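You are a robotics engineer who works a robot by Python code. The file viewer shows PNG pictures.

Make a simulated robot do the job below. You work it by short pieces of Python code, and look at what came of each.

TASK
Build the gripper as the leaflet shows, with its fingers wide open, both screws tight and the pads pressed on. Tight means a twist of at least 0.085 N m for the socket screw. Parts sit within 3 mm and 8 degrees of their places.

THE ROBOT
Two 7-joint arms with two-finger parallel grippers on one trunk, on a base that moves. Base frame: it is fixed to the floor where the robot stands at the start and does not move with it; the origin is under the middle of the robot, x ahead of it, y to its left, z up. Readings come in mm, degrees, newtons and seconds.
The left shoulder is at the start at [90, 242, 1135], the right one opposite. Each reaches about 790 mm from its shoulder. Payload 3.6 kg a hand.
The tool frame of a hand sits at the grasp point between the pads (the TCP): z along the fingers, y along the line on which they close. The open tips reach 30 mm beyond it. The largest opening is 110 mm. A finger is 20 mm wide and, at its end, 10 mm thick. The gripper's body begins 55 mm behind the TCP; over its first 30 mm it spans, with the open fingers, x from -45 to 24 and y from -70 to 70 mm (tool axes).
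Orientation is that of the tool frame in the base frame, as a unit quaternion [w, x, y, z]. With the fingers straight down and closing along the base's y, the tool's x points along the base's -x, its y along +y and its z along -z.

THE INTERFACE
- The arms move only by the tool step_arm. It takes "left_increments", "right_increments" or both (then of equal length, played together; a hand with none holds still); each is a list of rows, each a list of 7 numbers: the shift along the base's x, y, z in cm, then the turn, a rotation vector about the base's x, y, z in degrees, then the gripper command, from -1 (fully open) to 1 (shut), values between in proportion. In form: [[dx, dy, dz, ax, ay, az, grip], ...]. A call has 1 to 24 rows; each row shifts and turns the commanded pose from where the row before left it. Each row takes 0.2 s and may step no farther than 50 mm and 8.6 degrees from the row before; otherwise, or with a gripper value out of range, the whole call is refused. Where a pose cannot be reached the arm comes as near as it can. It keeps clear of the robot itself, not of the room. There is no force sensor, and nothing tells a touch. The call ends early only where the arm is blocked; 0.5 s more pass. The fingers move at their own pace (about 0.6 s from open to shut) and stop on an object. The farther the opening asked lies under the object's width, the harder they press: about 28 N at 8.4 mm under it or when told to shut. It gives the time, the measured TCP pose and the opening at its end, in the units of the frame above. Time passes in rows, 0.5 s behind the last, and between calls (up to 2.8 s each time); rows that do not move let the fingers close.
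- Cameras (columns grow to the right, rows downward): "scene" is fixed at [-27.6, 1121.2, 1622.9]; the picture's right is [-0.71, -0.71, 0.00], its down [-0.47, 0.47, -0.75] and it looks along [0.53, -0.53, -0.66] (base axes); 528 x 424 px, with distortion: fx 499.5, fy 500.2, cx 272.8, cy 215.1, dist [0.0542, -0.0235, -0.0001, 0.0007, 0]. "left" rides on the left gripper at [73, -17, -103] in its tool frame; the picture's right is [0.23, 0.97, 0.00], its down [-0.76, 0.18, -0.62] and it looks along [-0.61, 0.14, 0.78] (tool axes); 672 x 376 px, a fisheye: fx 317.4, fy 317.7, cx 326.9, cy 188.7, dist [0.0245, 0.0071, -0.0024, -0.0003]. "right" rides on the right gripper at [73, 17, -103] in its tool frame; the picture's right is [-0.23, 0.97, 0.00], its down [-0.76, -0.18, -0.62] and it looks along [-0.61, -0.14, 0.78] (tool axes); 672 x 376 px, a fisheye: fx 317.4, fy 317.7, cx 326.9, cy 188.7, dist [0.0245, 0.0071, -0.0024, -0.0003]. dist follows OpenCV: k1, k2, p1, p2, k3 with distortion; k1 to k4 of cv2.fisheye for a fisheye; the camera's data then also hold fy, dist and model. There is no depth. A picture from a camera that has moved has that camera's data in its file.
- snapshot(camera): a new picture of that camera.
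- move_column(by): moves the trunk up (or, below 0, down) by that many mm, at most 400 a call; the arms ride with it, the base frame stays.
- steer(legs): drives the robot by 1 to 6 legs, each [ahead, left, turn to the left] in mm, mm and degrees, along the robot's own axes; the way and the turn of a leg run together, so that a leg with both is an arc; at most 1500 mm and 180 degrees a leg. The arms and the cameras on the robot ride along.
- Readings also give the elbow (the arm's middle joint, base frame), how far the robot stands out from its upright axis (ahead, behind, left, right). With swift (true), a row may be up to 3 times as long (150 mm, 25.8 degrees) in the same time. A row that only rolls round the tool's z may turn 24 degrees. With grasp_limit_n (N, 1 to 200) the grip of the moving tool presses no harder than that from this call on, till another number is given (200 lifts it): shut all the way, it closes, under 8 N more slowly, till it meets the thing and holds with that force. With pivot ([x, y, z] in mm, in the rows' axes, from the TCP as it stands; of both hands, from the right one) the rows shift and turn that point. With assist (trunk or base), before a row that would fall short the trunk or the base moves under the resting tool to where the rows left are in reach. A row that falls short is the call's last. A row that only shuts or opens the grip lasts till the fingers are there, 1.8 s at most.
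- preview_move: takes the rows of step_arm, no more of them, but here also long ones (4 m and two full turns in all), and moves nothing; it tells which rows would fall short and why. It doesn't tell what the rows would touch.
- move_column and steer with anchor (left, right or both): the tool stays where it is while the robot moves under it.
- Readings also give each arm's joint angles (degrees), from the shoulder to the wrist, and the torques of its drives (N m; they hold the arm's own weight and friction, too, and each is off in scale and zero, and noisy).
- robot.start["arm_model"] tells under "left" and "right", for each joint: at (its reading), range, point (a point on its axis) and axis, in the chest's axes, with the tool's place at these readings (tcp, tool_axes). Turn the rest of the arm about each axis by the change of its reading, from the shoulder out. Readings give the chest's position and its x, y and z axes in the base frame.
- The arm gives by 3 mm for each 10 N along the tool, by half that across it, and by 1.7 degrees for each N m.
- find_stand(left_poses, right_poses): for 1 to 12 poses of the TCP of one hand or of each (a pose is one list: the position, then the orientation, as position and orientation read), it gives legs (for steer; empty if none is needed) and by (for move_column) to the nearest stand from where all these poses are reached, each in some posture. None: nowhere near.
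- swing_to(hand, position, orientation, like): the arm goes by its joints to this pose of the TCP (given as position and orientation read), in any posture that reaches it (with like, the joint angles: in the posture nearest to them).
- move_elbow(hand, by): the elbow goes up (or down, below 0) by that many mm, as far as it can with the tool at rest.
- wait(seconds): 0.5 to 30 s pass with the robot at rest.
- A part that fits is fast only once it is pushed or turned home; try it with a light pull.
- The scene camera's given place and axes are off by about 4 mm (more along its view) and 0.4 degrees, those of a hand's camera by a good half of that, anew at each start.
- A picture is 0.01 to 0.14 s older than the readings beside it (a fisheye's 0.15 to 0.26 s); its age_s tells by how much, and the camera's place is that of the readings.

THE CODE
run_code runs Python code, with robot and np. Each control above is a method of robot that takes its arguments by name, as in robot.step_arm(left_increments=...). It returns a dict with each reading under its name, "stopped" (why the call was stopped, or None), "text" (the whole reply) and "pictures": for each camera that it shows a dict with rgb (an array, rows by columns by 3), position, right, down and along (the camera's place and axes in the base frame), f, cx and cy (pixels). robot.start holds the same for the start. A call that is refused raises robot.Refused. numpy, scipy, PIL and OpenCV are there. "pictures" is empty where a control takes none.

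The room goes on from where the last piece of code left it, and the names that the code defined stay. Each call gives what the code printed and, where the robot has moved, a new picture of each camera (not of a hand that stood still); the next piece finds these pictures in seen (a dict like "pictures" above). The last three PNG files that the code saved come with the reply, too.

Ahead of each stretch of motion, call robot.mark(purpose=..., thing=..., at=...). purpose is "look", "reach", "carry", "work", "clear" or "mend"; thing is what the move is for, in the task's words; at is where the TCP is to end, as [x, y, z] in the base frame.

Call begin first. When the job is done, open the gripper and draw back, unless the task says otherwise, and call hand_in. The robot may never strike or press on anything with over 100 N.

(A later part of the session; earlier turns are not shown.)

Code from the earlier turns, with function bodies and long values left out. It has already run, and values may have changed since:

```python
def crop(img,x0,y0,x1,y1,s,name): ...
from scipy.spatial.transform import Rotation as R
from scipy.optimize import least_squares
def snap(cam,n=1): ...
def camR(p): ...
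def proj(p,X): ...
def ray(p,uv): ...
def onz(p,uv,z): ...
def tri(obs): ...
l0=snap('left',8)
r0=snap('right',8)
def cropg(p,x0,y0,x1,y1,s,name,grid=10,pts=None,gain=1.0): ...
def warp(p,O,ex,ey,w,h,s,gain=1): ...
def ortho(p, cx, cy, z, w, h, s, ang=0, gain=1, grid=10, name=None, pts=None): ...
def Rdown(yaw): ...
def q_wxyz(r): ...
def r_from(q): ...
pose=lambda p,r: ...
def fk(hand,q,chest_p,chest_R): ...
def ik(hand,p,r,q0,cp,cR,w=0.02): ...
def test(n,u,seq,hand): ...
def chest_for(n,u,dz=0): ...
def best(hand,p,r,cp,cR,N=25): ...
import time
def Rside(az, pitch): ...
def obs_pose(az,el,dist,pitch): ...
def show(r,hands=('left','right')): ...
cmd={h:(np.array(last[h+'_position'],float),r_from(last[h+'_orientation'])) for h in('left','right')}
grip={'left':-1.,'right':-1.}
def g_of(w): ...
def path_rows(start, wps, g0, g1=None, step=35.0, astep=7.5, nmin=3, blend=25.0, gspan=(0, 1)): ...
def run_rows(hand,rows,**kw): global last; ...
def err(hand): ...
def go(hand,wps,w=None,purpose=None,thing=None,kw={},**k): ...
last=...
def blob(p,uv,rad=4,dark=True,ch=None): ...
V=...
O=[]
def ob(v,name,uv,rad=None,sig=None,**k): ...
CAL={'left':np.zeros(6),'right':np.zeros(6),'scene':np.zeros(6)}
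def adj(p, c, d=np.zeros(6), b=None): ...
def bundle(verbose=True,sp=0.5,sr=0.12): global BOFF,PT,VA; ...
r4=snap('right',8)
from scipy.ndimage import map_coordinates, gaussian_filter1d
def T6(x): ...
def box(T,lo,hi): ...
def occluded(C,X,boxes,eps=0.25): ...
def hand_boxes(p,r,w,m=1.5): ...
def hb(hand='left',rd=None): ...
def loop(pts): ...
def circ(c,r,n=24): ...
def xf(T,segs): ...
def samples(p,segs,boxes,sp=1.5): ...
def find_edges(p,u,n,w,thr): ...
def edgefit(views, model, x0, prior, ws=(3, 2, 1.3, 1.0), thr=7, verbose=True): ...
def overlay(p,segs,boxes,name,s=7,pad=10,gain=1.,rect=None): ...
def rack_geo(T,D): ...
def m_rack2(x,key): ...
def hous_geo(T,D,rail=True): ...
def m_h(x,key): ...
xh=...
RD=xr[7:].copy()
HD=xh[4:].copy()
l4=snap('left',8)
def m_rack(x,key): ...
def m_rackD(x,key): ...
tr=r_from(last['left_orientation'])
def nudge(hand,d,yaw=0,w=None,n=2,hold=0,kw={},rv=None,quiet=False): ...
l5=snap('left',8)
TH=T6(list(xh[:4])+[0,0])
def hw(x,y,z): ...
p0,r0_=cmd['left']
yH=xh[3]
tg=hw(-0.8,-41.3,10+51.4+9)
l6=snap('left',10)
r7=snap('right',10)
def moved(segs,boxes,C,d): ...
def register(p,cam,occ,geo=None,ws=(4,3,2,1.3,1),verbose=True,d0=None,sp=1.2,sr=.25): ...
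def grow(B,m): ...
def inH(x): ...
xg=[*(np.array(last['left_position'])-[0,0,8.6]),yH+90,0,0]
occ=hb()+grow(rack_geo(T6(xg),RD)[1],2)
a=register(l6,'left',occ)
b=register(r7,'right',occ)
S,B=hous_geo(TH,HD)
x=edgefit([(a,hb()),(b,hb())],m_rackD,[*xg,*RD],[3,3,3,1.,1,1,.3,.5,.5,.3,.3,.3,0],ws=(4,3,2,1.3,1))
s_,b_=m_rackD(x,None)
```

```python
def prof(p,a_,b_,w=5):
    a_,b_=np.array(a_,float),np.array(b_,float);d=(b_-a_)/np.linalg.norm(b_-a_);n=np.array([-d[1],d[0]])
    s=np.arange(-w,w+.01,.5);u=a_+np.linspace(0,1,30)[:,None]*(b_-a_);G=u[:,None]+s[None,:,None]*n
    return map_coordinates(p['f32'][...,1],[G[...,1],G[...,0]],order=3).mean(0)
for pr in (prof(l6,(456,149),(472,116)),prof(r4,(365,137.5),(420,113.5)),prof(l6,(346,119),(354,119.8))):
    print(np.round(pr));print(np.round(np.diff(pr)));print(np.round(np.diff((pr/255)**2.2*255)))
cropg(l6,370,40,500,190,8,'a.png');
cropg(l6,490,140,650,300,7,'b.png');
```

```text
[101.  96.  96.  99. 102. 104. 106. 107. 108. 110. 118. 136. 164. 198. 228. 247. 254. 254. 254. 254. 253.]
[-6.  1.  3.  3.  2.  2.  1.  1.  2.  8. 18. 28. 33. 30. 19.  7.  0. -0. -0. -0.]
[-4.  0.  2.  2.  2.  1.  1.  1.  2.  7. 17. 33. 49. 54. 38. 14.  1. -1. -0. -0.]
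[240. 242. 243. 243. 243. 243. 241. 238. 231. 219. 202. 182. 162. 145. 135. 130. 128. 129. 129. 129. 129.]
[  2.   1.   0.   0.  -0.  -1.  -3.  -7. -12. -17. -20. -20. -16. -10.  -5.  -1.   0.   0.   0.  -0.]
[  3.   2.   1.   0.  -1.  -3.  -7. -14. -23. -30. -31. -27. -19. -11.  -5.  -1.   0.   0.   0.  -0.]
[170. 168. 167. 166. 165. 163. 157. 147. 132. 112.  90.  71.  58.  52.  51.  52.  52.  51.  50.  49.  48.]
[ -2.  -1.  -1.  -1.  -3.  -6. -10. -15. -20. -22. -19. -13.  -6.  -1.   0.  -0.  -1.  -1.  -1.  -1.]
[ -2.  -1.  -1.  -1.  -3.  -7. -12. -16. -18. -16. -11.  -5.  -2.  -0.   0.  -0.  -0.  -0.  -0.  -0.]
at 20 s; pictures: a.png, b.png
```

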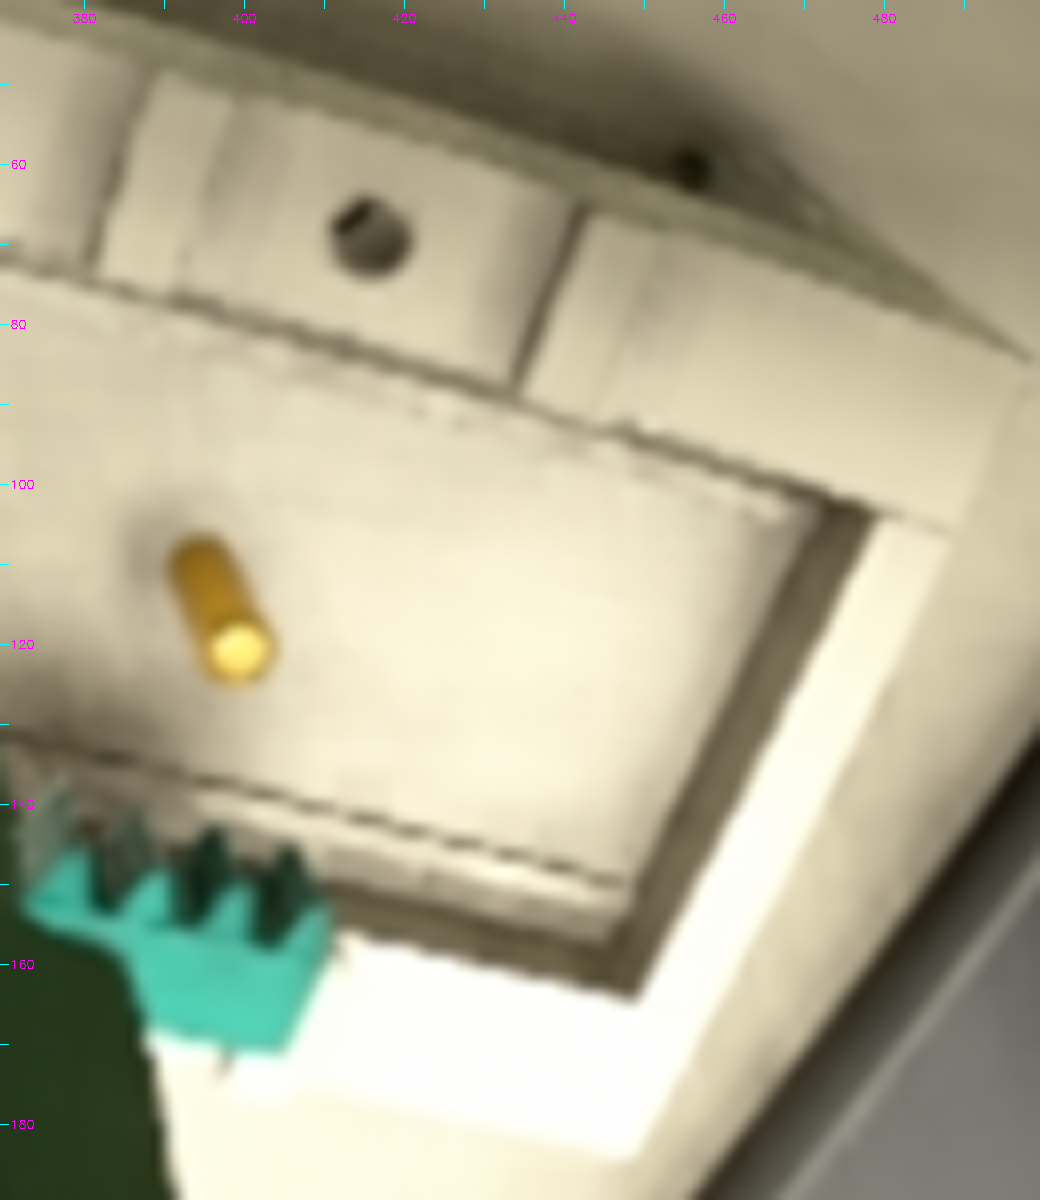

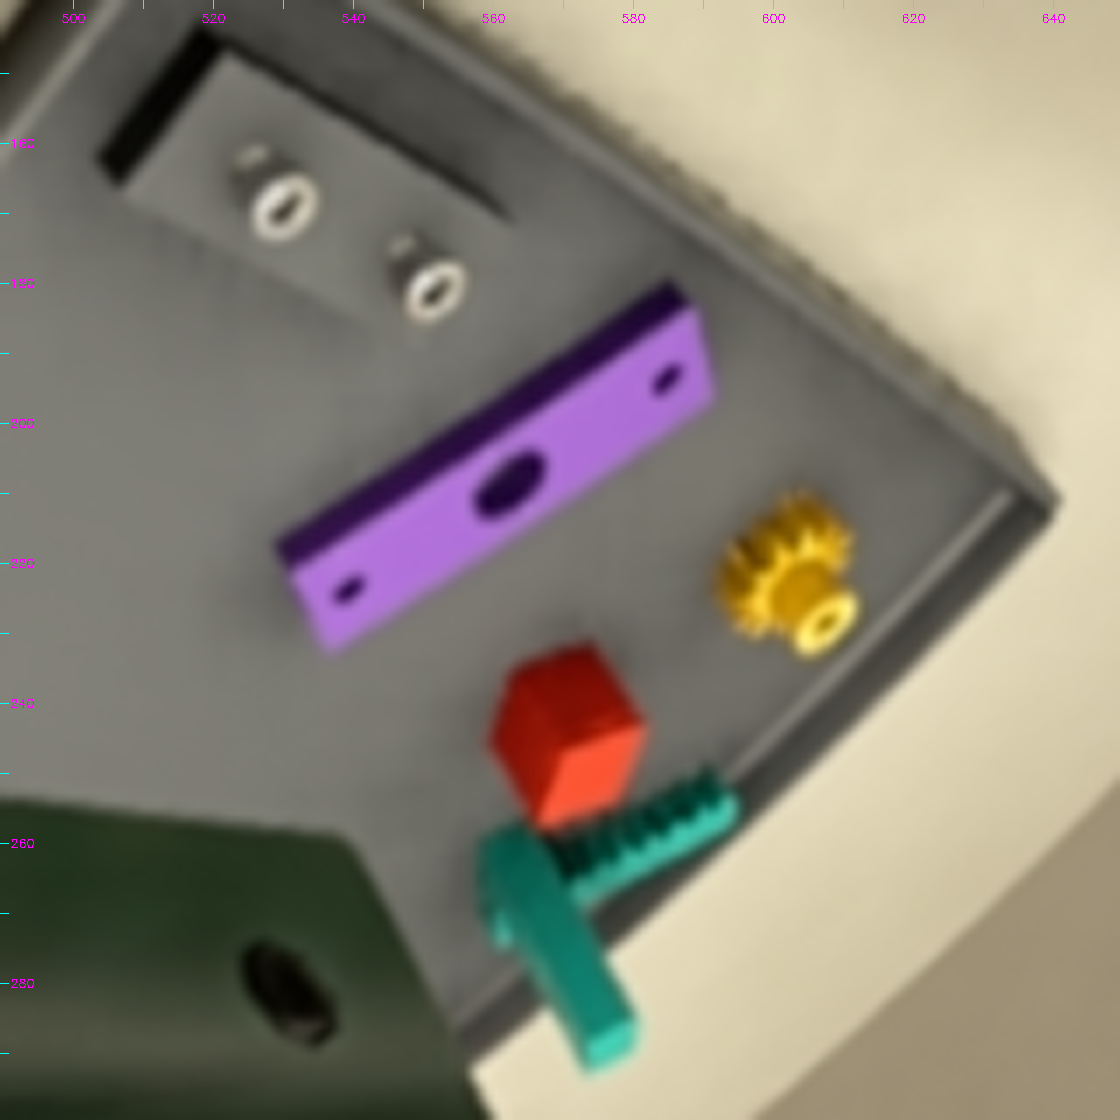

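```python
_samples=samples
def samples(p,segs,boxes,sp=1.5,sep=3.5):
    I,Tt,u,n=_samples(p,segs,boxes,sp)
    if sep and len(I):
        d=u[:,None]-u[None]; dn=np.abs((d*n[:,None]).sum(2)); dt=np.abs(d[...,0]*n[:,None,1]-d[...,1]*n[:,None,0])
        bad=((dn<sep)&(dn>0.3)&(dt<1.0)&(I[:,None]!=I[None])&(np.abs(n@n.T)>.9)).any(1)
        return I[~bad],Tt[~bad],u[~bad],n[~bad]
    return I,Tt,u,n
def hous_geo(T,D):
    ox,oy,px,py,dp,hh,hx,hr,r0_,r1_,rh,pr,ph,rx=D
    S=loop([(ox,oy,0),(-ox,oy,0),(-ox,-oy,0),(ox,-oy,0)])+loop([(px,py,0),(-px,py,0),(-px,-py,0),(px,-py,0)])
    B=[box(T,(-ox,-oy,-dp-5),(ox,oy,-dp))]
    for s in(1,-1):
        S+=[((-ox,s*oy,-hh),(ox,s*oy,-hh)),((s*ox,-oy,0),(s*ox,-oy,-hh)),((-16,s*py,-dp),(16,s*py,-dp))]+circ((s*hx,0,0),hr,10)
        xs=sorted([s*px,s*ox]);ys=sorted([s*py,s*oy])
        B+=[box(T,(xs[0],-oy,-dp-1),(xs[1],oy,0)),box(T,(-ox,ys[0],-hh),(ox,ys[1],0))]
        for t in(1,-1):
            yy=sorted([t*r0_,t*r1_]);B.append(box(T,(xs[0]-1,yy[0]-1,-1),(xs[1]+1,yy[1]+1,rh)))
    return xf(T,S),B
HD[8:11]=[12.5,18.5,2.5]
V['l4']=(l4,'left',1);V['l5']=(l5,'left',1);V['l6']=(l6,'left',1);V['r7']=(r7,'right',1)
ob('l4','scr1',(504.5,83.4),sig=.3);ob('l4','scr2',(500.1,141.2),sig=.3);ob('l4','cov1',(487,219.6),5)
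ob('l5','scr1',(511.2,90.6),sig=.3);ob('l5','scr2',(505.9,147.1),sig=.3);ob('l5','cov1',(491.5,223),5);ob('l5','cov2',(418,211),5)
ob('l6','scr1',(530,169),sig=.3);ob('l6','scr2',(551.6,181),sig=.3);ob('l6','cov1',(584.8,193.7),3.5);ob('l6','cov2',(539.4,223.8),3.5);ob('l6','gear',(607.6,228.4),sig=.3);ob('l6','postB',(576.5,288.2))
ob('l6','holeR',(415.8,69.2),sig=.3);ob('l6','pin',(399.4,120.6),sig=.2)
ob('r1','pin',(265.6,112),sig=.5);ob('r4','pin',(353.6,90.4),sig=.5);ob('l0','pin',(328.3,170.2),sig=.5)
ob('r7','holeR',(320.4,109.3),4.5)
HV={'sc0':[],'l0':[],'r0':[],'r1':[],'r2':[],'r4':[],'l6':occ,'r7':occ}
def joint(sp=0.9,sr=0.15,ws=(3,1.5,1.)):
    global PT,VA,TH,HD,yH,xh
    fixed={'holeR':lambda T,D:T[0]+T[1]@[-D[6],0,0],'holeF':lambda T,D:T[0]+T[1]@[D[6],0,0],'pin':lambda T,D:T[0]+T[1]@[0,0,D[12]]}
    names=sorted({o[1] for o in O}); names=[n for n in names if sum(o[1]==n for o in O)>1 and n not in fixed]; vs=list(V)
    X0=np.array([PT[n] if n in PT else tri([(V[o[0]][0],o[2]) for o in O if o[1]==n])[0] for n in names])
    byv={v:[o for o in O if o[0]==v and (o[1] in names or o[1] in fixed)] for v in vs}
    hi=[0,1,2,3,4,5,6,7,12];nv=len(vs)
    def unpack(x):
        c={'left':x[0:6],'right':x[6:12],'scene':x[12:18]};b=x[18:21];h=x[21:25];D=HD.copy();D[hi]=x[25:34];d=x[34:34+6*nv].reshape(-1,6);X=x[34+6*nv:].reshape(-1,3);return c,b,h,D,d,X
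    def cams(c,b,d): return {v:adj(V[v][0],c[V[v][1]],d[i],b if (V[v][2]==0 and V[v][1]!='scene') else None) for i,v in enumerate(vs)}
    E={}
    def f(x):
        c,b,h,D,d,X=unpack(x);res=[];A=cams(c,b,d);T=T6([*h,0,0]);S,_=hous_geo(T,D)
        pt=dict(zip(names,X));pt.update({k:g(T,D) for k,g in fixed.items()})
        for v in vs:
            if byv[v]:
                uv=proj(A[v],[pt[o[1]] for o in byv[v]]);res.append(((uv-[o[2] for o in byv[v]])/np.array([o[3] for o in byv[v]])[:,None]).ravel())
        for v,(I,Tt,e,n,wt) in E.items(): res.append(((proj(A[v],S[I,0]*(1-Tt)+S[I,1]*Tt)-e)*n).sum(1)*wt/1.0)
        for k in('left','right'): res+= [c[k][:3]/[2,2,3],c[k][3:]/.25]
        res+=[c['scene'][:3]/[4,4,7],c['scene'][3:]/.4,b/[2,2,.2],(d/[sp,sp,sp,sr,sr,sr]).ravel(),(D[hi]-HD[hi])/1.]
        return np.concatenate(res)
    x=np.r_[CAL['left'],CAL['right'],CAL['scene'],BOFF,xh[:4],HD[hi],np.zeros(6*nv),X0.ravel()]
    for w in (None,)+tuple(ws):
        if w:
            c,b,h,D,d,X=unpack(x);A=cams(c,b,d);S,B=hous_geo(T6([*h,0,0]),D)
            for v,oc in HV.items():
                I,Tt,u,n=samples(A[v],S,B+oc,2.5);s_,mag,ok=find_edges(A[v],u,n,w,6)
                E[v]=(I[ok],Tt[ok],(u+s_[:,None]*n)[ok],n[ok],np.clip(mag[ok]/25,.3,1))
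        s=least_squares(f,x,loss='soft_l1',f_scale=1.5,max_nfev=8);x=s.x
    c,b,h,D,d,X=unpack(x);CAL.update(c);PT=dict(zip(names,X));VA=cams(c,b,d);HD=D;xh=np.r_[h,D];TH=T6([*h,0,0]);yH=h[3]
    sd=np.sqrt(np.diag(np.linalg.inv(s.jac.T@s.jac)))
    print('cost',s.cost,len(s.fun));print({k:np.round(v,2).tolist() for k,v in c.items()},b,'sdL',sd[:6]);print('H',h,D,sd[21:34])
    pt=dict(PT);pt.update({k:g(TH,D) for k,g in fixed.items()})
    for i,v in enumerate(vs): print(v,d[i],[ (o[1],np.round(proj(VA[v],pt[o[1]])[0]-o[2],1).tolist()) for o in byv[v] if np.abs(proj(VA[v],pt[o[1]])[0]-o[2]).max()>.5])
    print({n:np.round(X[i],1).tolist() for i,n in enumerate(names)})
t0=time.time();joint();print(time.time()-t0)
S,B=hous_geo(TH,HD)
overlay(VA['l6'],S,B+occ,'a.png',7);
```

```text
cost 85.97232784899083 1814
{'left': [-0.83, 1.45, 1.27, -0.06, 0.1, -0.11], 'right': [1.49, -0.53, 0.39, -0.3, 0.15, -0.03], 'scene': [-0.78, -0.5, 2.21, 0.16, 0.05, -0.19]} [0.44 0.64 0.01] sdL [0.89 0.91 1.51 0.15 0.15 0.14]
H [453.95 495.64 911.51  25.18] [39.98 56.25 24.43 48.27  9.61 51.85 32.02  2.75 12.5  18.5   2.5   2.5   4.84 18.5 ] [0.76 0.98 1.25 0.13 0.13 0.18 0.1  0.17 0.19 0.25 0.12 0.13 0.33]
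sc0 [ 0.06 -0.   -0.   -0.03  0.    0.01] [('postB', [0.1, 0.5])]
l0 [ 0.28  0.2  -0.15  0.02 -0.01  0.01] [('scr2', [-0.8, 0.6])]
r0 [-0.19 -0.07  0.02 -0.03  0.02  0.04] []
r1 [ 0.46  1.16 -0.82  0.09  0.01 -0.01] []
l1 [-0. -0.  0. -0. -0. -0.] []
r2 [ 0.21 -0.56 -0.62 -0.09  0.03  0.02] []
l2 [ 0.33  0.14  0.41  0.04  0.01 -0.  ] []
l3 [ 0.13  0.58 -0.2   0.01 -0.03 -0.02] []
r4 [-0.31  0.16  0.7  -0.03 -0.01 -0.01] [('pin', [-0.1, 0.8])]
l4 [-0.84  0.09  0.51  0.02  0.08  0.03] []
l5 [-0.15 -0.46 -0.47 -0.04 -0.03  0.02] []
l6 [ 0.11 -1.    0.01 -0.06  0.01  0.01] [('postB', [0.0, 0.5])]
r7 [-0.19 -0.17  0.6   0.02 -0.03  0.04] []
{'cov1': [377.4, 746.9, 871.2], 'cov2': [440.7, 737.2, 871.1], 'gear': [372.7, 828.7, 884.0], 'pad1': [425.6, 817.4, 886.3], 'postA': [523.7, 647.7, 914.7], 'postB': [450.6, 863.4, 914.2], 'scr1': [412.9, 641.2, 880.8], 'scr2': [402.4, 675.9, 880.7], 'tip': [518.4, 821.9, 880.8]}
14.488361835479736
at 20 s; pictures: a.png
```

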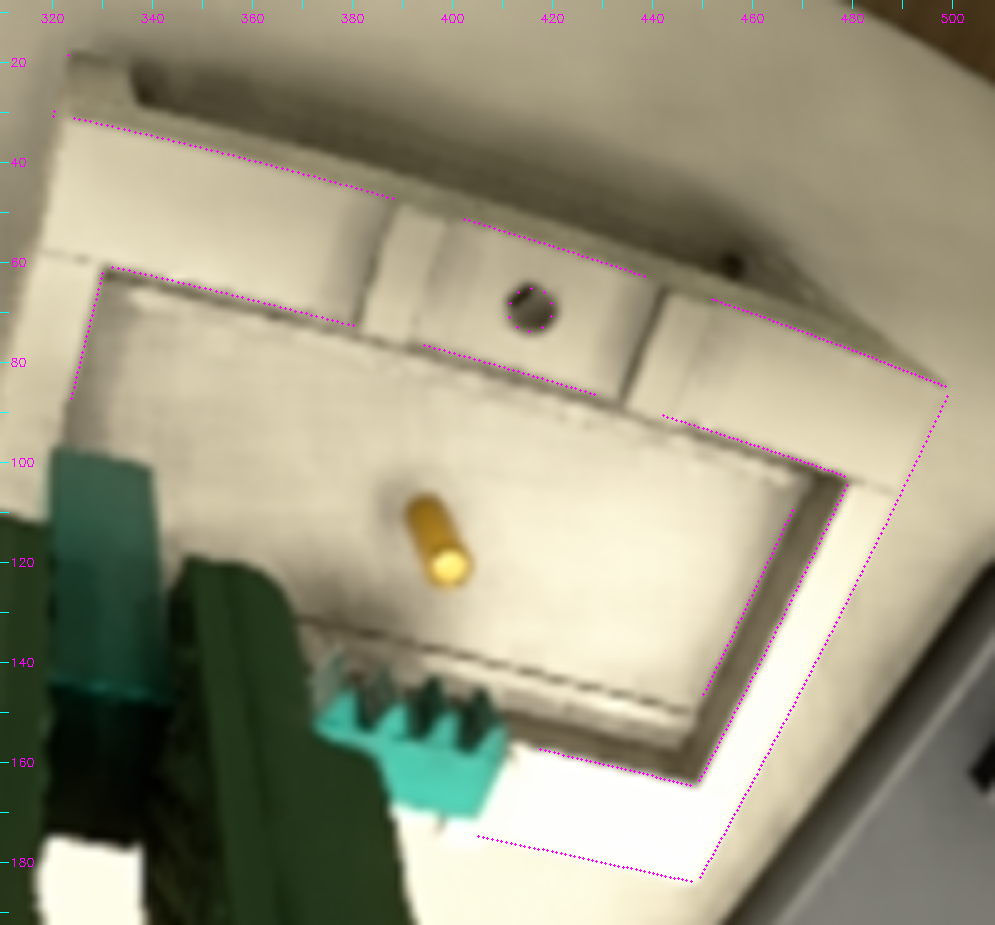

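```python
def hand_boxes(p,r,w,m=0.6):
    T=(np.array(p,float),r.as_matrix()); B=[]
    for s in(1,-1):
        for (t,z0,z1,xw) in [(9,12,30,9.3),(14,-55,12,10.5)]:
            y=sorted([s*(w/2+.1),s*(w/2+t+m)]);B.append(box(T,(-xw-m,y[0],z0),(xw+m,y[1],z1+m)))
    B.append(box(T,(-45,-72,-85),(26,72,-54)));return B
CAMT={}
def tool_from_cam(a,hand):
    # true tool pose from a registered camera pose
    M,t=CAMT[hand]; Rt=camR(a).T@M; return a['position']-Rt@t,R.from_matrix(Rt)
def set_camt():
    for h,vs in (('left',['l0','l2','l3','l4','l5','l6']),('right',['r1'])):
        pass
Rl=np.array([[.2276,.9737,0],[-.7615,.178,-.6233],[-.607,.1418,.782]])
for nm,p_,rd in [('l0',l0,robot.start),('l6',l6,last)]:
    rr=r_from(rd['left_orientation']);print(rr.inv().apply(p_['position']-rd['left_position']),'\n',np.round(camR(p_)@rr.as_matrix(),4).tolist())
for nm,p_,rd in [('r0',r0,robot.start)]:
    rr=r_from(rd['right_orientation']);print(rr.inv().apply(p_['position']-rd['right_position']),'\n',np.round(camR(p_)@rr.as_matrix(),4).tolist())
```

```text
[  72.4  -17.5 -102.4] 
 [[0.2276, 0.9737, 0.0009], [-0.761, 0.1785, -0.6238], [-0.6076, 0.1413, 0.7816]]
[  71.19  -16.04 -102.43] 
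 [[0.2275, 0.9738, 0.0002], [-0.7611, 0.178, -0.6237], [-0.6074, 0.1418, 0.7816]]
[  72.02   17.8  -103.81] 
 [[-0.2277, 0.9738, -0.0013], [-0.7594, -0.1785, -0.6257], [-0.6095, -0.1415, 0.7801]]
at 20 s; pictures: none, as the robot has not moved
```

```python
def nomM(s):
    a=np.radians(13.16)*s;t=np.radians(38.6)
    rt=np.array([np.sin(a),np.cos(a),0]);al=np.array([-np.sin(t)*np.cos(a),np.sin(t)*np.sin(a),np.cos(t)]);return np.array([rt,np.cross(al,rt),al])
NOM={'left':dict(position=np.array([72.8,-17,-103.]),**dict(zip(('right','down','along'),nomM(1)))),'right':dict(position=np.array([72.8,17,-103.]),**dict(zip(('right','down','along'),nomM(-1))))}
print(nomM(1))
def tool_from_cam(a,hand):
    c=adj(NOM[hand],CAL[hand]);Rt=camR(a).T@camR(c);return a['position']-Rt@c['position'],R.from_matrix(Rt)
def hbc(a,hand='left',w=None):
    p,r=tool_from_cam(a,hand);return hand_boxes(p,r,last[hand+'_opening'] if w is None else w)
def register(p,cam,occ,geo=None,ws=(3,2,1.3,1),verbose=True,d0=None,sp=1.0,sr=.06):
    a=adj(p,CAL[cam]); S,B=geo if geo is not None else hous_geo(TH,HD)
    d=edgefit([(a,[])],lambda x,k:moved(S,B+occ,a['position'],x),np.zeros(6) if d0 is None else d0,[sp]*3+[sr]*3,ws=ws,thr=6,verbose=False)
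    if verbose: print('reg',cam,d)
    return adj(p,CAL[cam],d)
a,b=VA['l6'],VA['r7'];tp,tr=tool_from_cam(a,'left');print(tp,cmd['left'][0],(tp-TH[0])@TH[1])
def m_multi(x,key):
    if key=='tray': return rack_geo(T6([*x[13:17],0,0]),x[6:13])
    if key=='old': return rack_geo(T6([x[17],x[18],x[15],x[19],0,0]),x[6:13])
    return rack_geo(T6(x),x[6:13])
x=edgefit([(a,hbc(a)),(b,hbc(a)),(VA['l3'],hbc(VA['l3'],w=33.6),'tray'),(VA['l4'],hbc(VA['l4'],w=26.1),'tray'),(VA['r4'],[],'tray'),(VA['l2'],[],'old'),(VA['r1'],[],'old')],m_multi,
  [*(tp-[0,0,9]),yH+90,0,0,*RD,507.4,673.8,914.6,171,523.7,647.7,171.5],[3,3,3,1.,.5,.5,.5,.5,.5,.5,.5,.5,0]+[2]*7,ws=(3,2,1.3,1));print(inH(x),'in tool',tr.inv().apply(x[:3]-tp))
s_,b_=m_multi(x,None)
overlay(a,s_,B+b_+hbc(a),'a.png',9);overlay(b,np.r_[S,s_],B+b_+hbc(a),'b.png',8);
```

```text
[[ 0.23  0.97  0.  ]
 [-0.76  0.18 -0.62]
 [-0.61  0.14  0.78]]
[472.15 455.22 982.87] [470.26 456.48 982.86] [ -0.73 -44.32  71.36]
n [90, 119, 77, 106, 59, 87, 72] mad px 0.21 
 x [473.88 456.02 973.97 115.5    0.07  -0.12  11.37  15.11  51.01  42.1   59.89  24.    14.97 507.4  673.18 915.25 171.2  523.9  647.74 171.25] 
 sd [0.11 0.15 0.2  0.2  0.18 0.15 0.09 0.09 0.2  0.23 0.15 0.14 0.   0.05 0.17 0.28 0.32 0.15 0.14 0.26]
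[  1.17 -44.34  62.46  90.31   0.07  -0.12] in tool [-1.9  -0.04  8.9 ]
at 20 s; pictures: a.png, b.png
```

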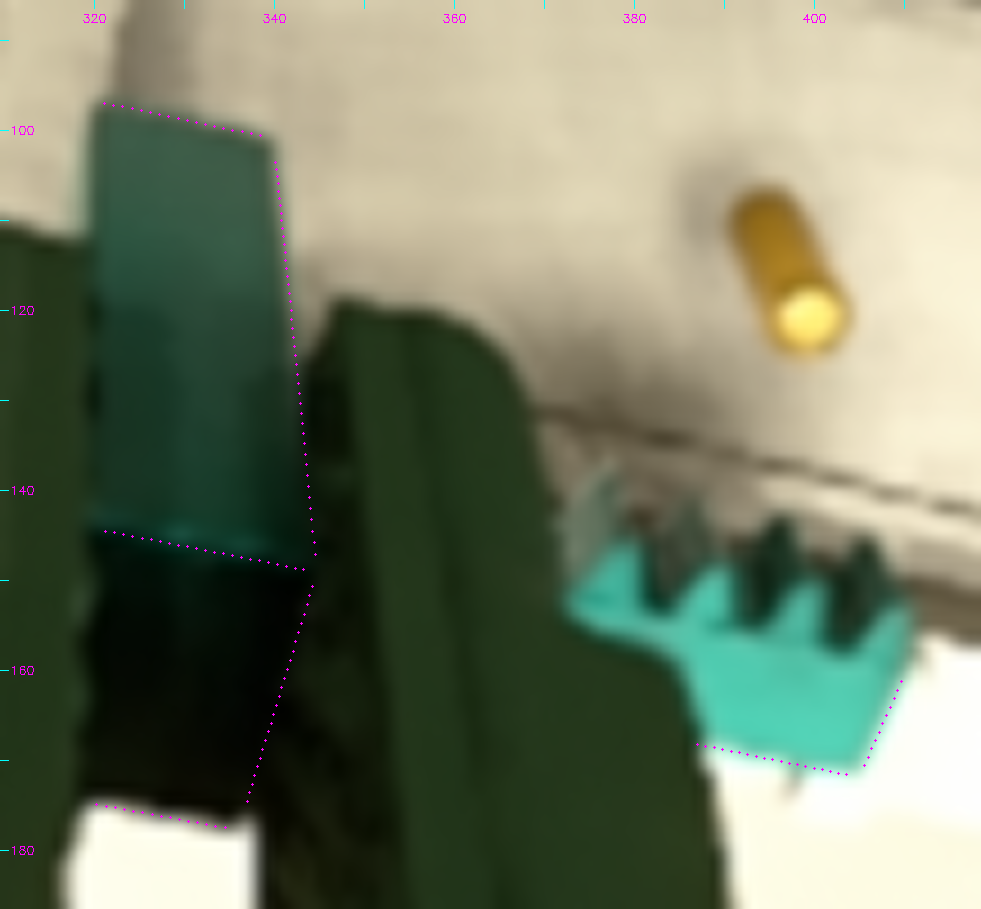

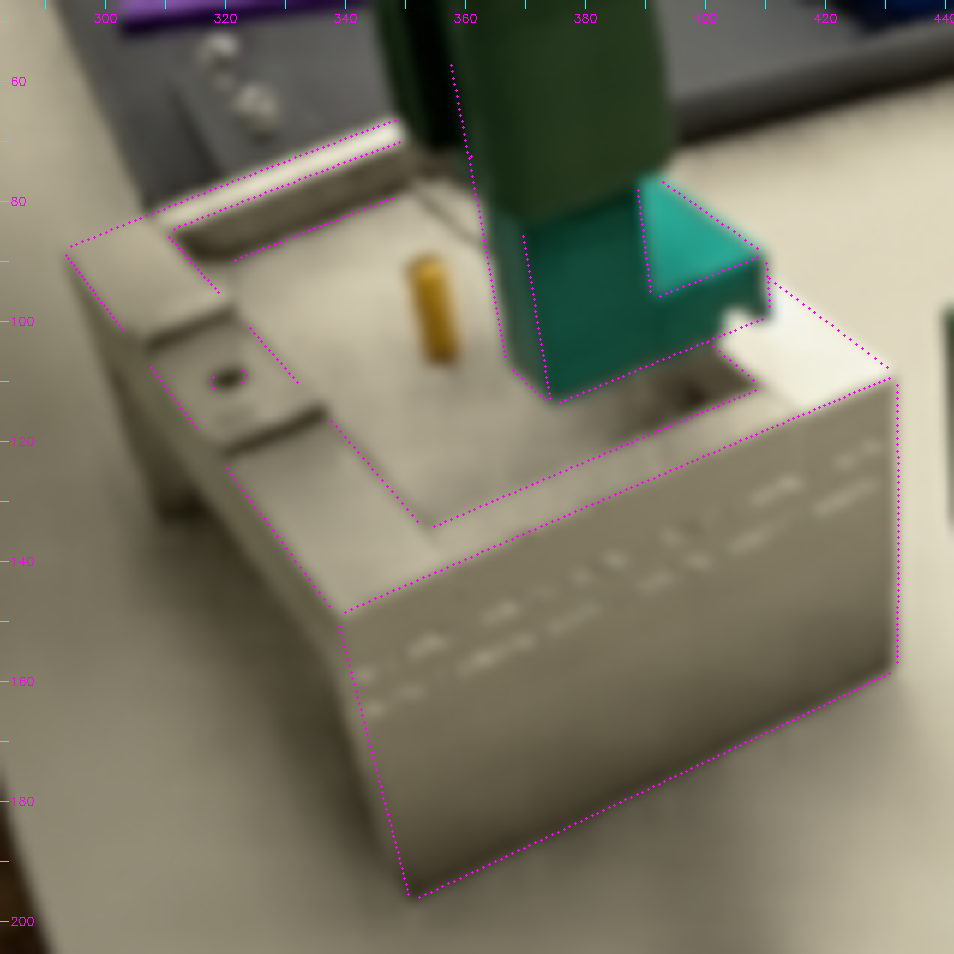

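```python
RD=x[6:13].copy()
def hv(x,y,z): return TH[1]@np.array([x,y,z],float)
def look_rack(xg,extra=[],n=8,pic=True,geo=None):
    global la,ra,a,b,tp,tr
    la=snap('left',n);ra=snap('right',n)
    occ=hb()+grow(rack_geo(T6(xg),RD)[1],2)+extra
    a=register(la,'left',occ,geo);b=register(ra,'right',occ,geo);tp,tr=tool_from_cam(a,'left')
    S,B=hous_geo(TH,HD)
    x=edgefit([(a,hbc(a)+B+extra),(b,hbc(a)+B+extra)],m_rack,xg,[2,2,2,.7,.4,.4],ws=(3,2,1.3,1),verbose=False)
    print('rack in H',inH(x),'bottom',inH(x)[2]-RD[2],'in tool',tr.inv().apply(x[:3]-tp),'tcp-cmd (H)',(tp-cmd['left'][0])@TH[1])
    if pic:
        s_,b_=m_rack(x,None);overlay(a,np.r_[S,s_],B+b_+hbc(a)+extra,'a.png',6);overlay(b,np.r_[S,s_],B+b_+hbc(a)+extra,'b.png',8)
    return x
d=hv(-1.45,2.5,-9.4)
nudge('left',d,yaw=-0.3,n=3)
xA=look_rack(np.r_[x[:3]+d,yH+90,0,0])
```

```text
t 21.1 stopped None
left [468.9, 458.3, 974.1] yaw 25.18 z [-0.0009, 0.0039, -1.0] open 10.7
   q [104.6, -5.0, -89.5, 72.3, 129.5, -111.5, 118.7] tau [14.17, 0.7, 7.01, 0.51, 0.18, 0.05, -0.06]
   err [1.01 0.18 0.64] [0.22 0.05 0.3 ]
reg left [ 0.15 -3.76 -2.57  1.81 -0.02 -0.57]
reg right [-0.77  0.23  1.44 -0.18 -0.04  0.01]
rack in H [  0.48 -40.2   54.66  91.59   0.5    0.75] bottom 3.647106955463478 in tool [-4.24  1.92  5.75] tcp-cmd (H) [-0.51 -2.37 -1.66]
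at 21 s; pictures: scene, left, a.png, b.png
```

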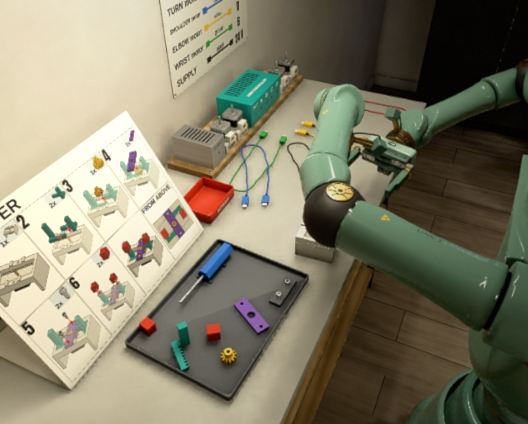

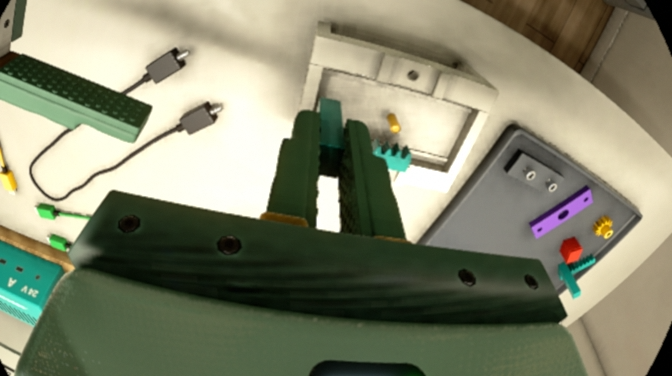

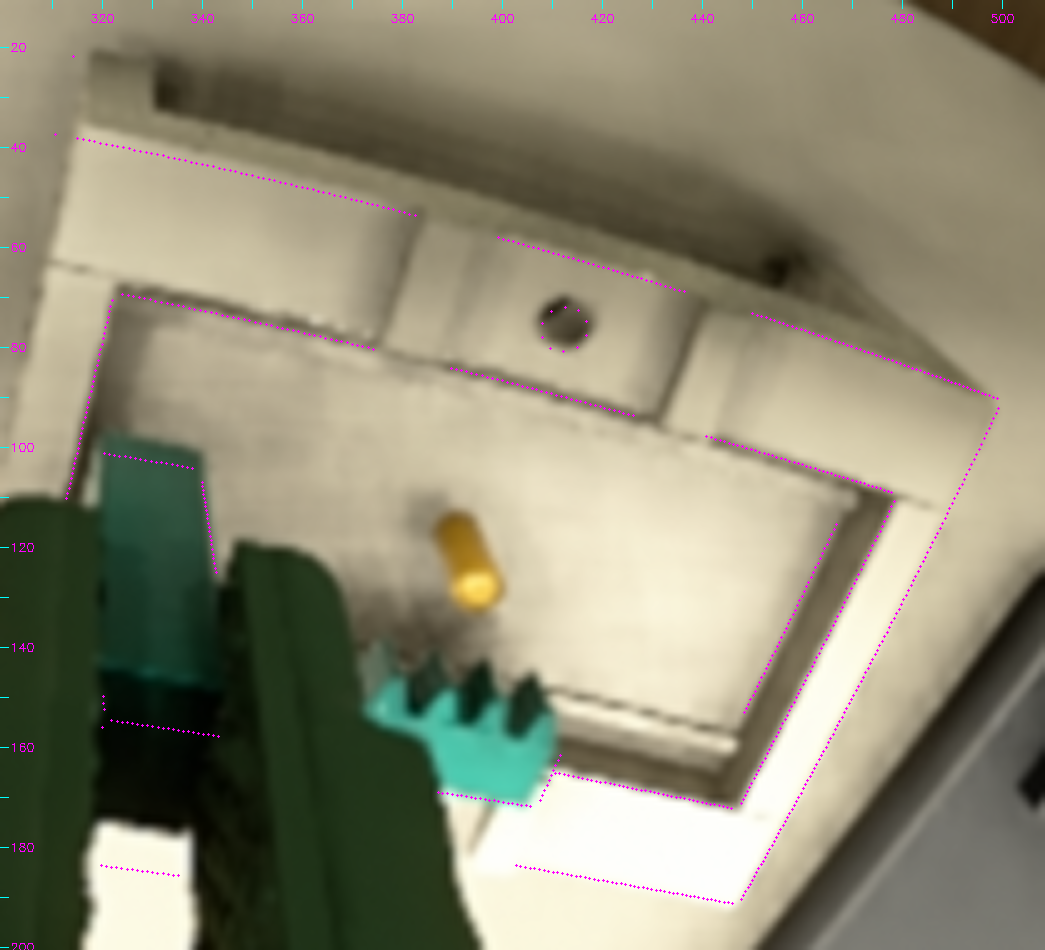

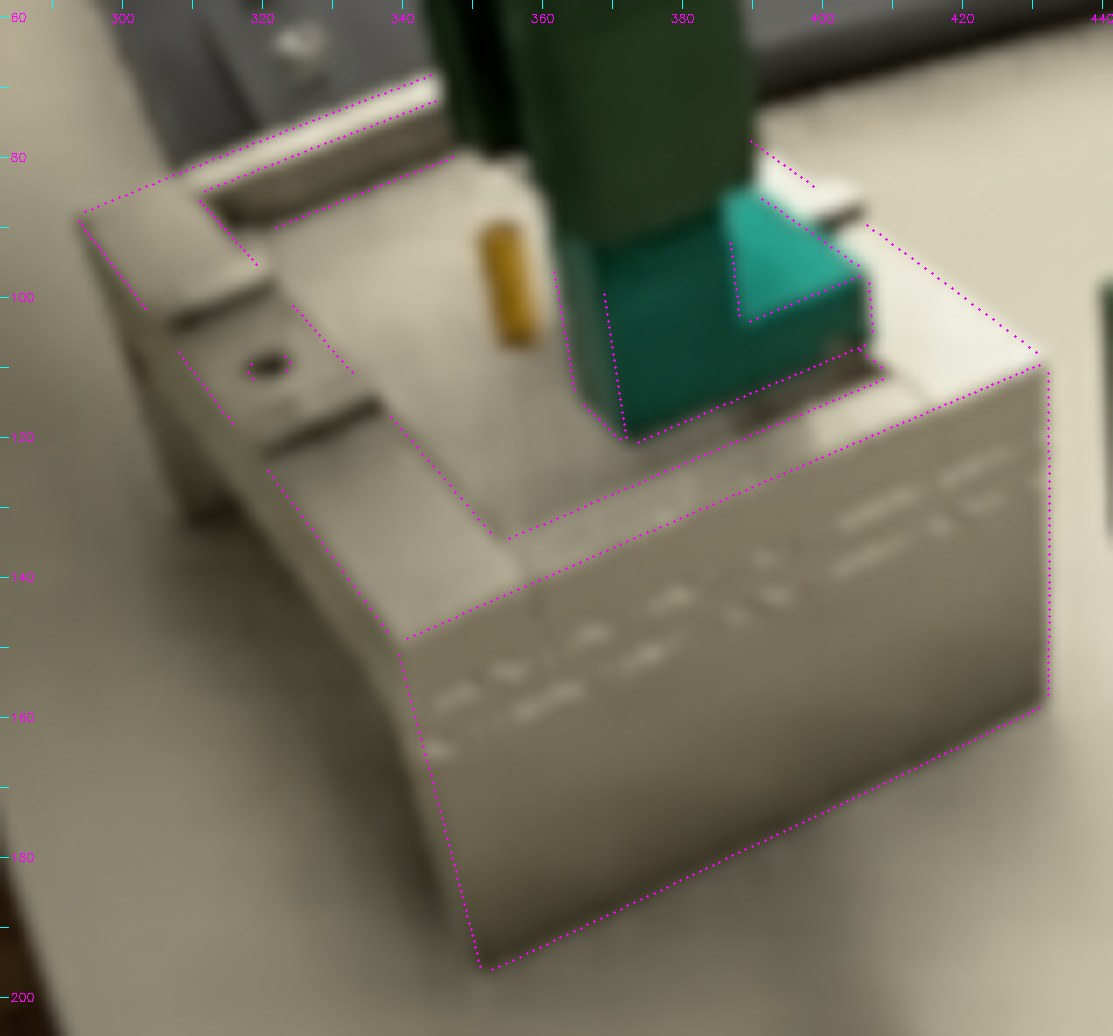

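```python
def edgefit(views,model,x0,prior,ws=(3,2,1.3,1.0),thr=7,verbose=True,xs=None,sig=.6):
    global EF
    x0=np.array(x0,float);x=x0.copy() if xs is None else np.array(xs,float);prior=np.array(prior,float);fr=np.where(prior>0)[0]
    for w in ws:
        D=[]
        for v in views:
            p=v[0];key=v[2] if len(v)>2 else None
            segs,bx=model(x,key);I,Tt,u,n=samples(p,segs,bx+v[1])
            if len(I)==0: continue
            s,mag,ok=find_edges(p,u,n,w,thr)
            D.append((p,key,I[ok],Tt[ok],(u+s[:,None]*n)[ok],n[ok],np.clip(mag[ok]/25,.3,1)))
        def f(z):
            res=[]
            for p,key,I,Tt,e,n,wt in D:
                segs,_=model(z,key);X=segs[I,0]*(1-Tt)+segs[I,1]*Tt
                res.append(((proj(p,X)-e)*n).sum(1))
            return np.concatenate(res)
        W0=np.concatenate([d[6] for d in D])/sig
        for it in range(5):
            r=f(x)
            if it in(0,2): J=np.stack([(f(x+1e-3*np.eye(len(x))[k])-r)/1e-3 for k in fr],1)
            c=max(.45,w*.5/(1+it*.5));W=W0**2/(1+(r/c)**2)
            A=J.T@(J*W[:,None])+np.diag(1/prior[fr]**2)
            x[fr]-=np.linalg.solve(A,J.T@(W*r)+(x-x0)[fr]/prior[fr]**2)
    sd=np.zeros(len(x));sd[fr]=np.sqrt(np.diag(np.linalg.inv(A)));EF=dict(sd=sd,n=[len(d[2]) for d in D],mad=float(np.median(np.abs(r))))
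    if verbose: print('n',EF['n'],'mad px %.2f'%EF['mad'],'\n x',x,'\n sd',sd)
    return x
def register(p,cam,occ,geo=None,ws=(4,3,2,1.3,1),verbose=True,d0=None,sp=1.0,sr=.06):
    a=adj(p,CAL[cam]); S,B=geo if geo is not None else hous_geo(TH,HD)
    d=edgefit([(a,[])],lambda x,k:moved(S,B+occ,a['position'],x),np.zeros(6) if d0 is None else d0,[sp]*3+[sr]*3,ws=ws,thr=6,verbose=False)
    if verbose: print('reg',cam,d,EF['n'],round(EF['mad'],2))
    return adj(p,CAL[cam],d)
xA=look_rack(np.r_[x[:3]+d,yH+90,0,0])
```

```text
reg left [ 1.11  0.84  2.    0.01 -0.04 -0.02] [424] 0.25
reg right [-0.75  0.05  0.81 -0.05 -0.04  0.01] [346] 0.25
rack in H [ -0.66 -40.73  54.47  90.58   0.05  -0.44] bottom 3.4609084815744566 in tool [-1.89 -0.01  8.91] tcp-cmd (H) [ 0.8  -0.86  1.43]
at 21 s; pictures: a.png, b.png
```

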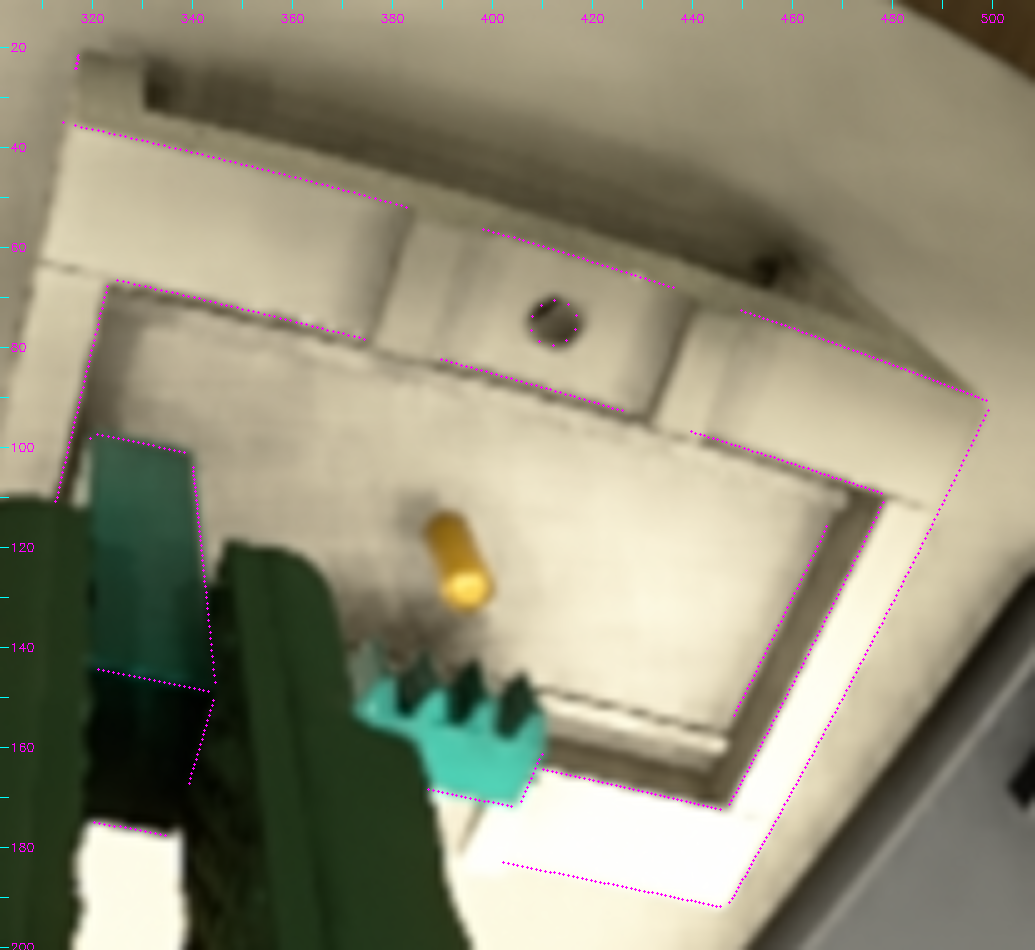

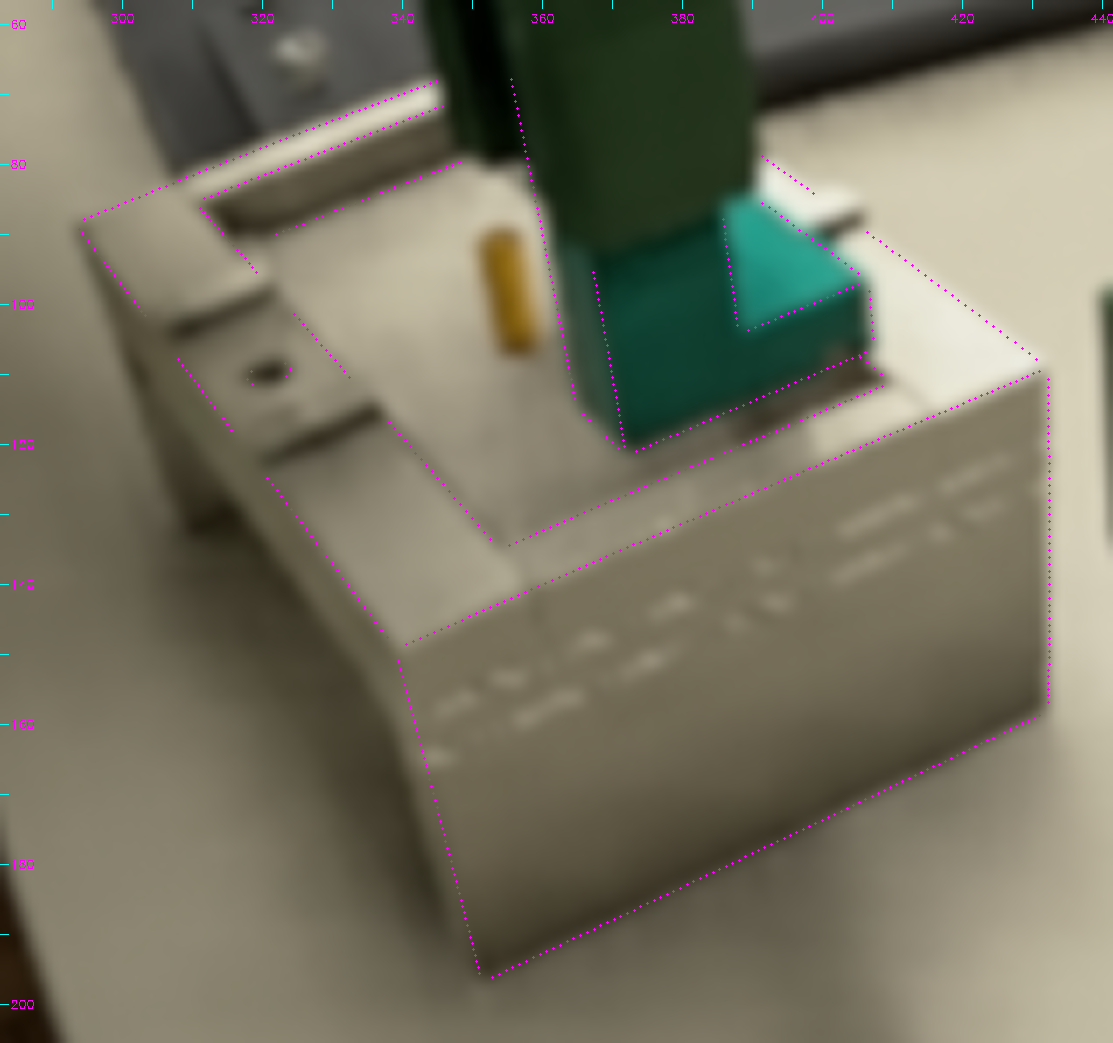

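```python
def fit_rack_views(lp,rp,xg,w=10.7,extra=[]):
    a0=adj(lp,CAL['left']);occ=grow(hbc(a0,w=w),1.5)+grow(rack_geo(T6(xg),RD)[1],2)+extra
    a=register(lp,'left',occ);b=register(rp,'right',occ);S,B=hous_geo(TH,HD)
    x=edgefit([(a,hbc(a,w=w)+B+extra),(b,hbc(a,w=w)+B+extra)],m_rack,xg,[2,2,2,.7,.4,.4],verbose=False);print(inH(x),EF['sd']);return x,a,b
x1,a1,b1=fit_rack_views(l6,r7,x[:6]);x2,a2,b2=fit_rack_views(la,ra,xA)
print(b1['position']-b2['position'])
for bb in (b1,b2): print(proj(bb,[hw(0,0,0),hw(-40,-56,0)]))
c=lambda x:xf(T6(x),[(-5.7,7.5,-51)])[0]
print(proj(b1,c(x1)),proj(b2,c(x1)+d),proj(b2,c(x2)))
print(proj(a1,hw(0,0,4.84)),proj(a2,hw(0,0,4.84)),blob(l6,(399.4,120.6),3.5,dark=False),blob(la,(394.8,127.8),3.5,dark=False))
```

```text
reg left [-0.03 -0.83 -0.46 -0.03 -0.02 -0.01] [413] 0.14
reg right [-0.27 -0.28  0.86 -0.01 -0.01 -0.01] [370] 0.24
[  1.08 -44.07  62.23  90.42   0.17  -0.34] [0.09 0.13 0.12 0.16 0.16 0.11]
reg left [ 1.1   0.89  1.92  0.01 -0.04 -0.02] [430] 0.25
reg right [-0.76  0.04  0.81 -0.05 -0.03  0.01] [365] 0.25
[ -0.66 -40.65  54.41  90.67   0.08  -0.54] [0.09 0.13 0.13 0.17 0.18 0.11]
[ 0.18  0.18 -0.05]
[[354.44  96.06]
 [338.51 149.08]]
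[[354.71  96.14]
 [338.88 149.11]]
[[374.58 114.36]] [[373.18 123.87]] [[372.18 121.62]]
[[399.05 121.03]] [[395.17 128.39]] (399.4094225932525, 120.72113480603349) (394.96999275607834, 127.65017990712295)
at 21 s; pictures: none, as the robot has not moved
```

```python
def steps(hand,ds,kw={},quiet=False,w=None):
    g=grip[hand];rows=[[*(np.array(d[:3],float)/10),0,0,d[3] if len(d)>3 else 0,g] for d in ds]
    if w is not None: rows+=[[0,0,0,0,0,0,g_of(w)]]
    r=run_rows(hand,[[float(v) for v in x] for x in rows],**kw)
    if not quiet: show(r,(hand,)); print('   err',*err(hand))
    return np.sum([np.array(d[:3],float) for d in ds],0)
d=steps('left',[hv(0,0,-3),hv(0,0,-3),[*hv(.4,-.9,-2.5),-.4]])
xA=look_rack(np.r_[xA[:3]+d,yH+90,0,0])
```

```text
t 22.0 stopped None
left [470.7, 456.5, 964.0] yaw 24.71 z [-0.0028, 0.0035, -1.0] open 10.7
   q [103.5, -5.3, -89.7, 71.8, 128.3, -110.9, 117.6] tau [14.43, 0.25, 6.9, 0.7, -0.04, 0.08, -0.01]
   err [ 2.07 -0.98 -0.96] [0.2  0.16 0.23]
reg left [ 0.67  1.1   0.66 -0.02 -0.02 -0.01] [445] 0.24
reg right [-0.62  0.42  0.55 -0.04 -0.03  0.01] [342] 0.25
rack in H [ -0.62 -40.16  45.56  90.13  -0.29  -0.07] bottom -5.4521580018868505 in tool [-1.89 -0.19  8.85] tcp-cmd (H) [0.45 0.79 0.97]
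at 22 s; pictures: scene, left, a.png, b.png
```

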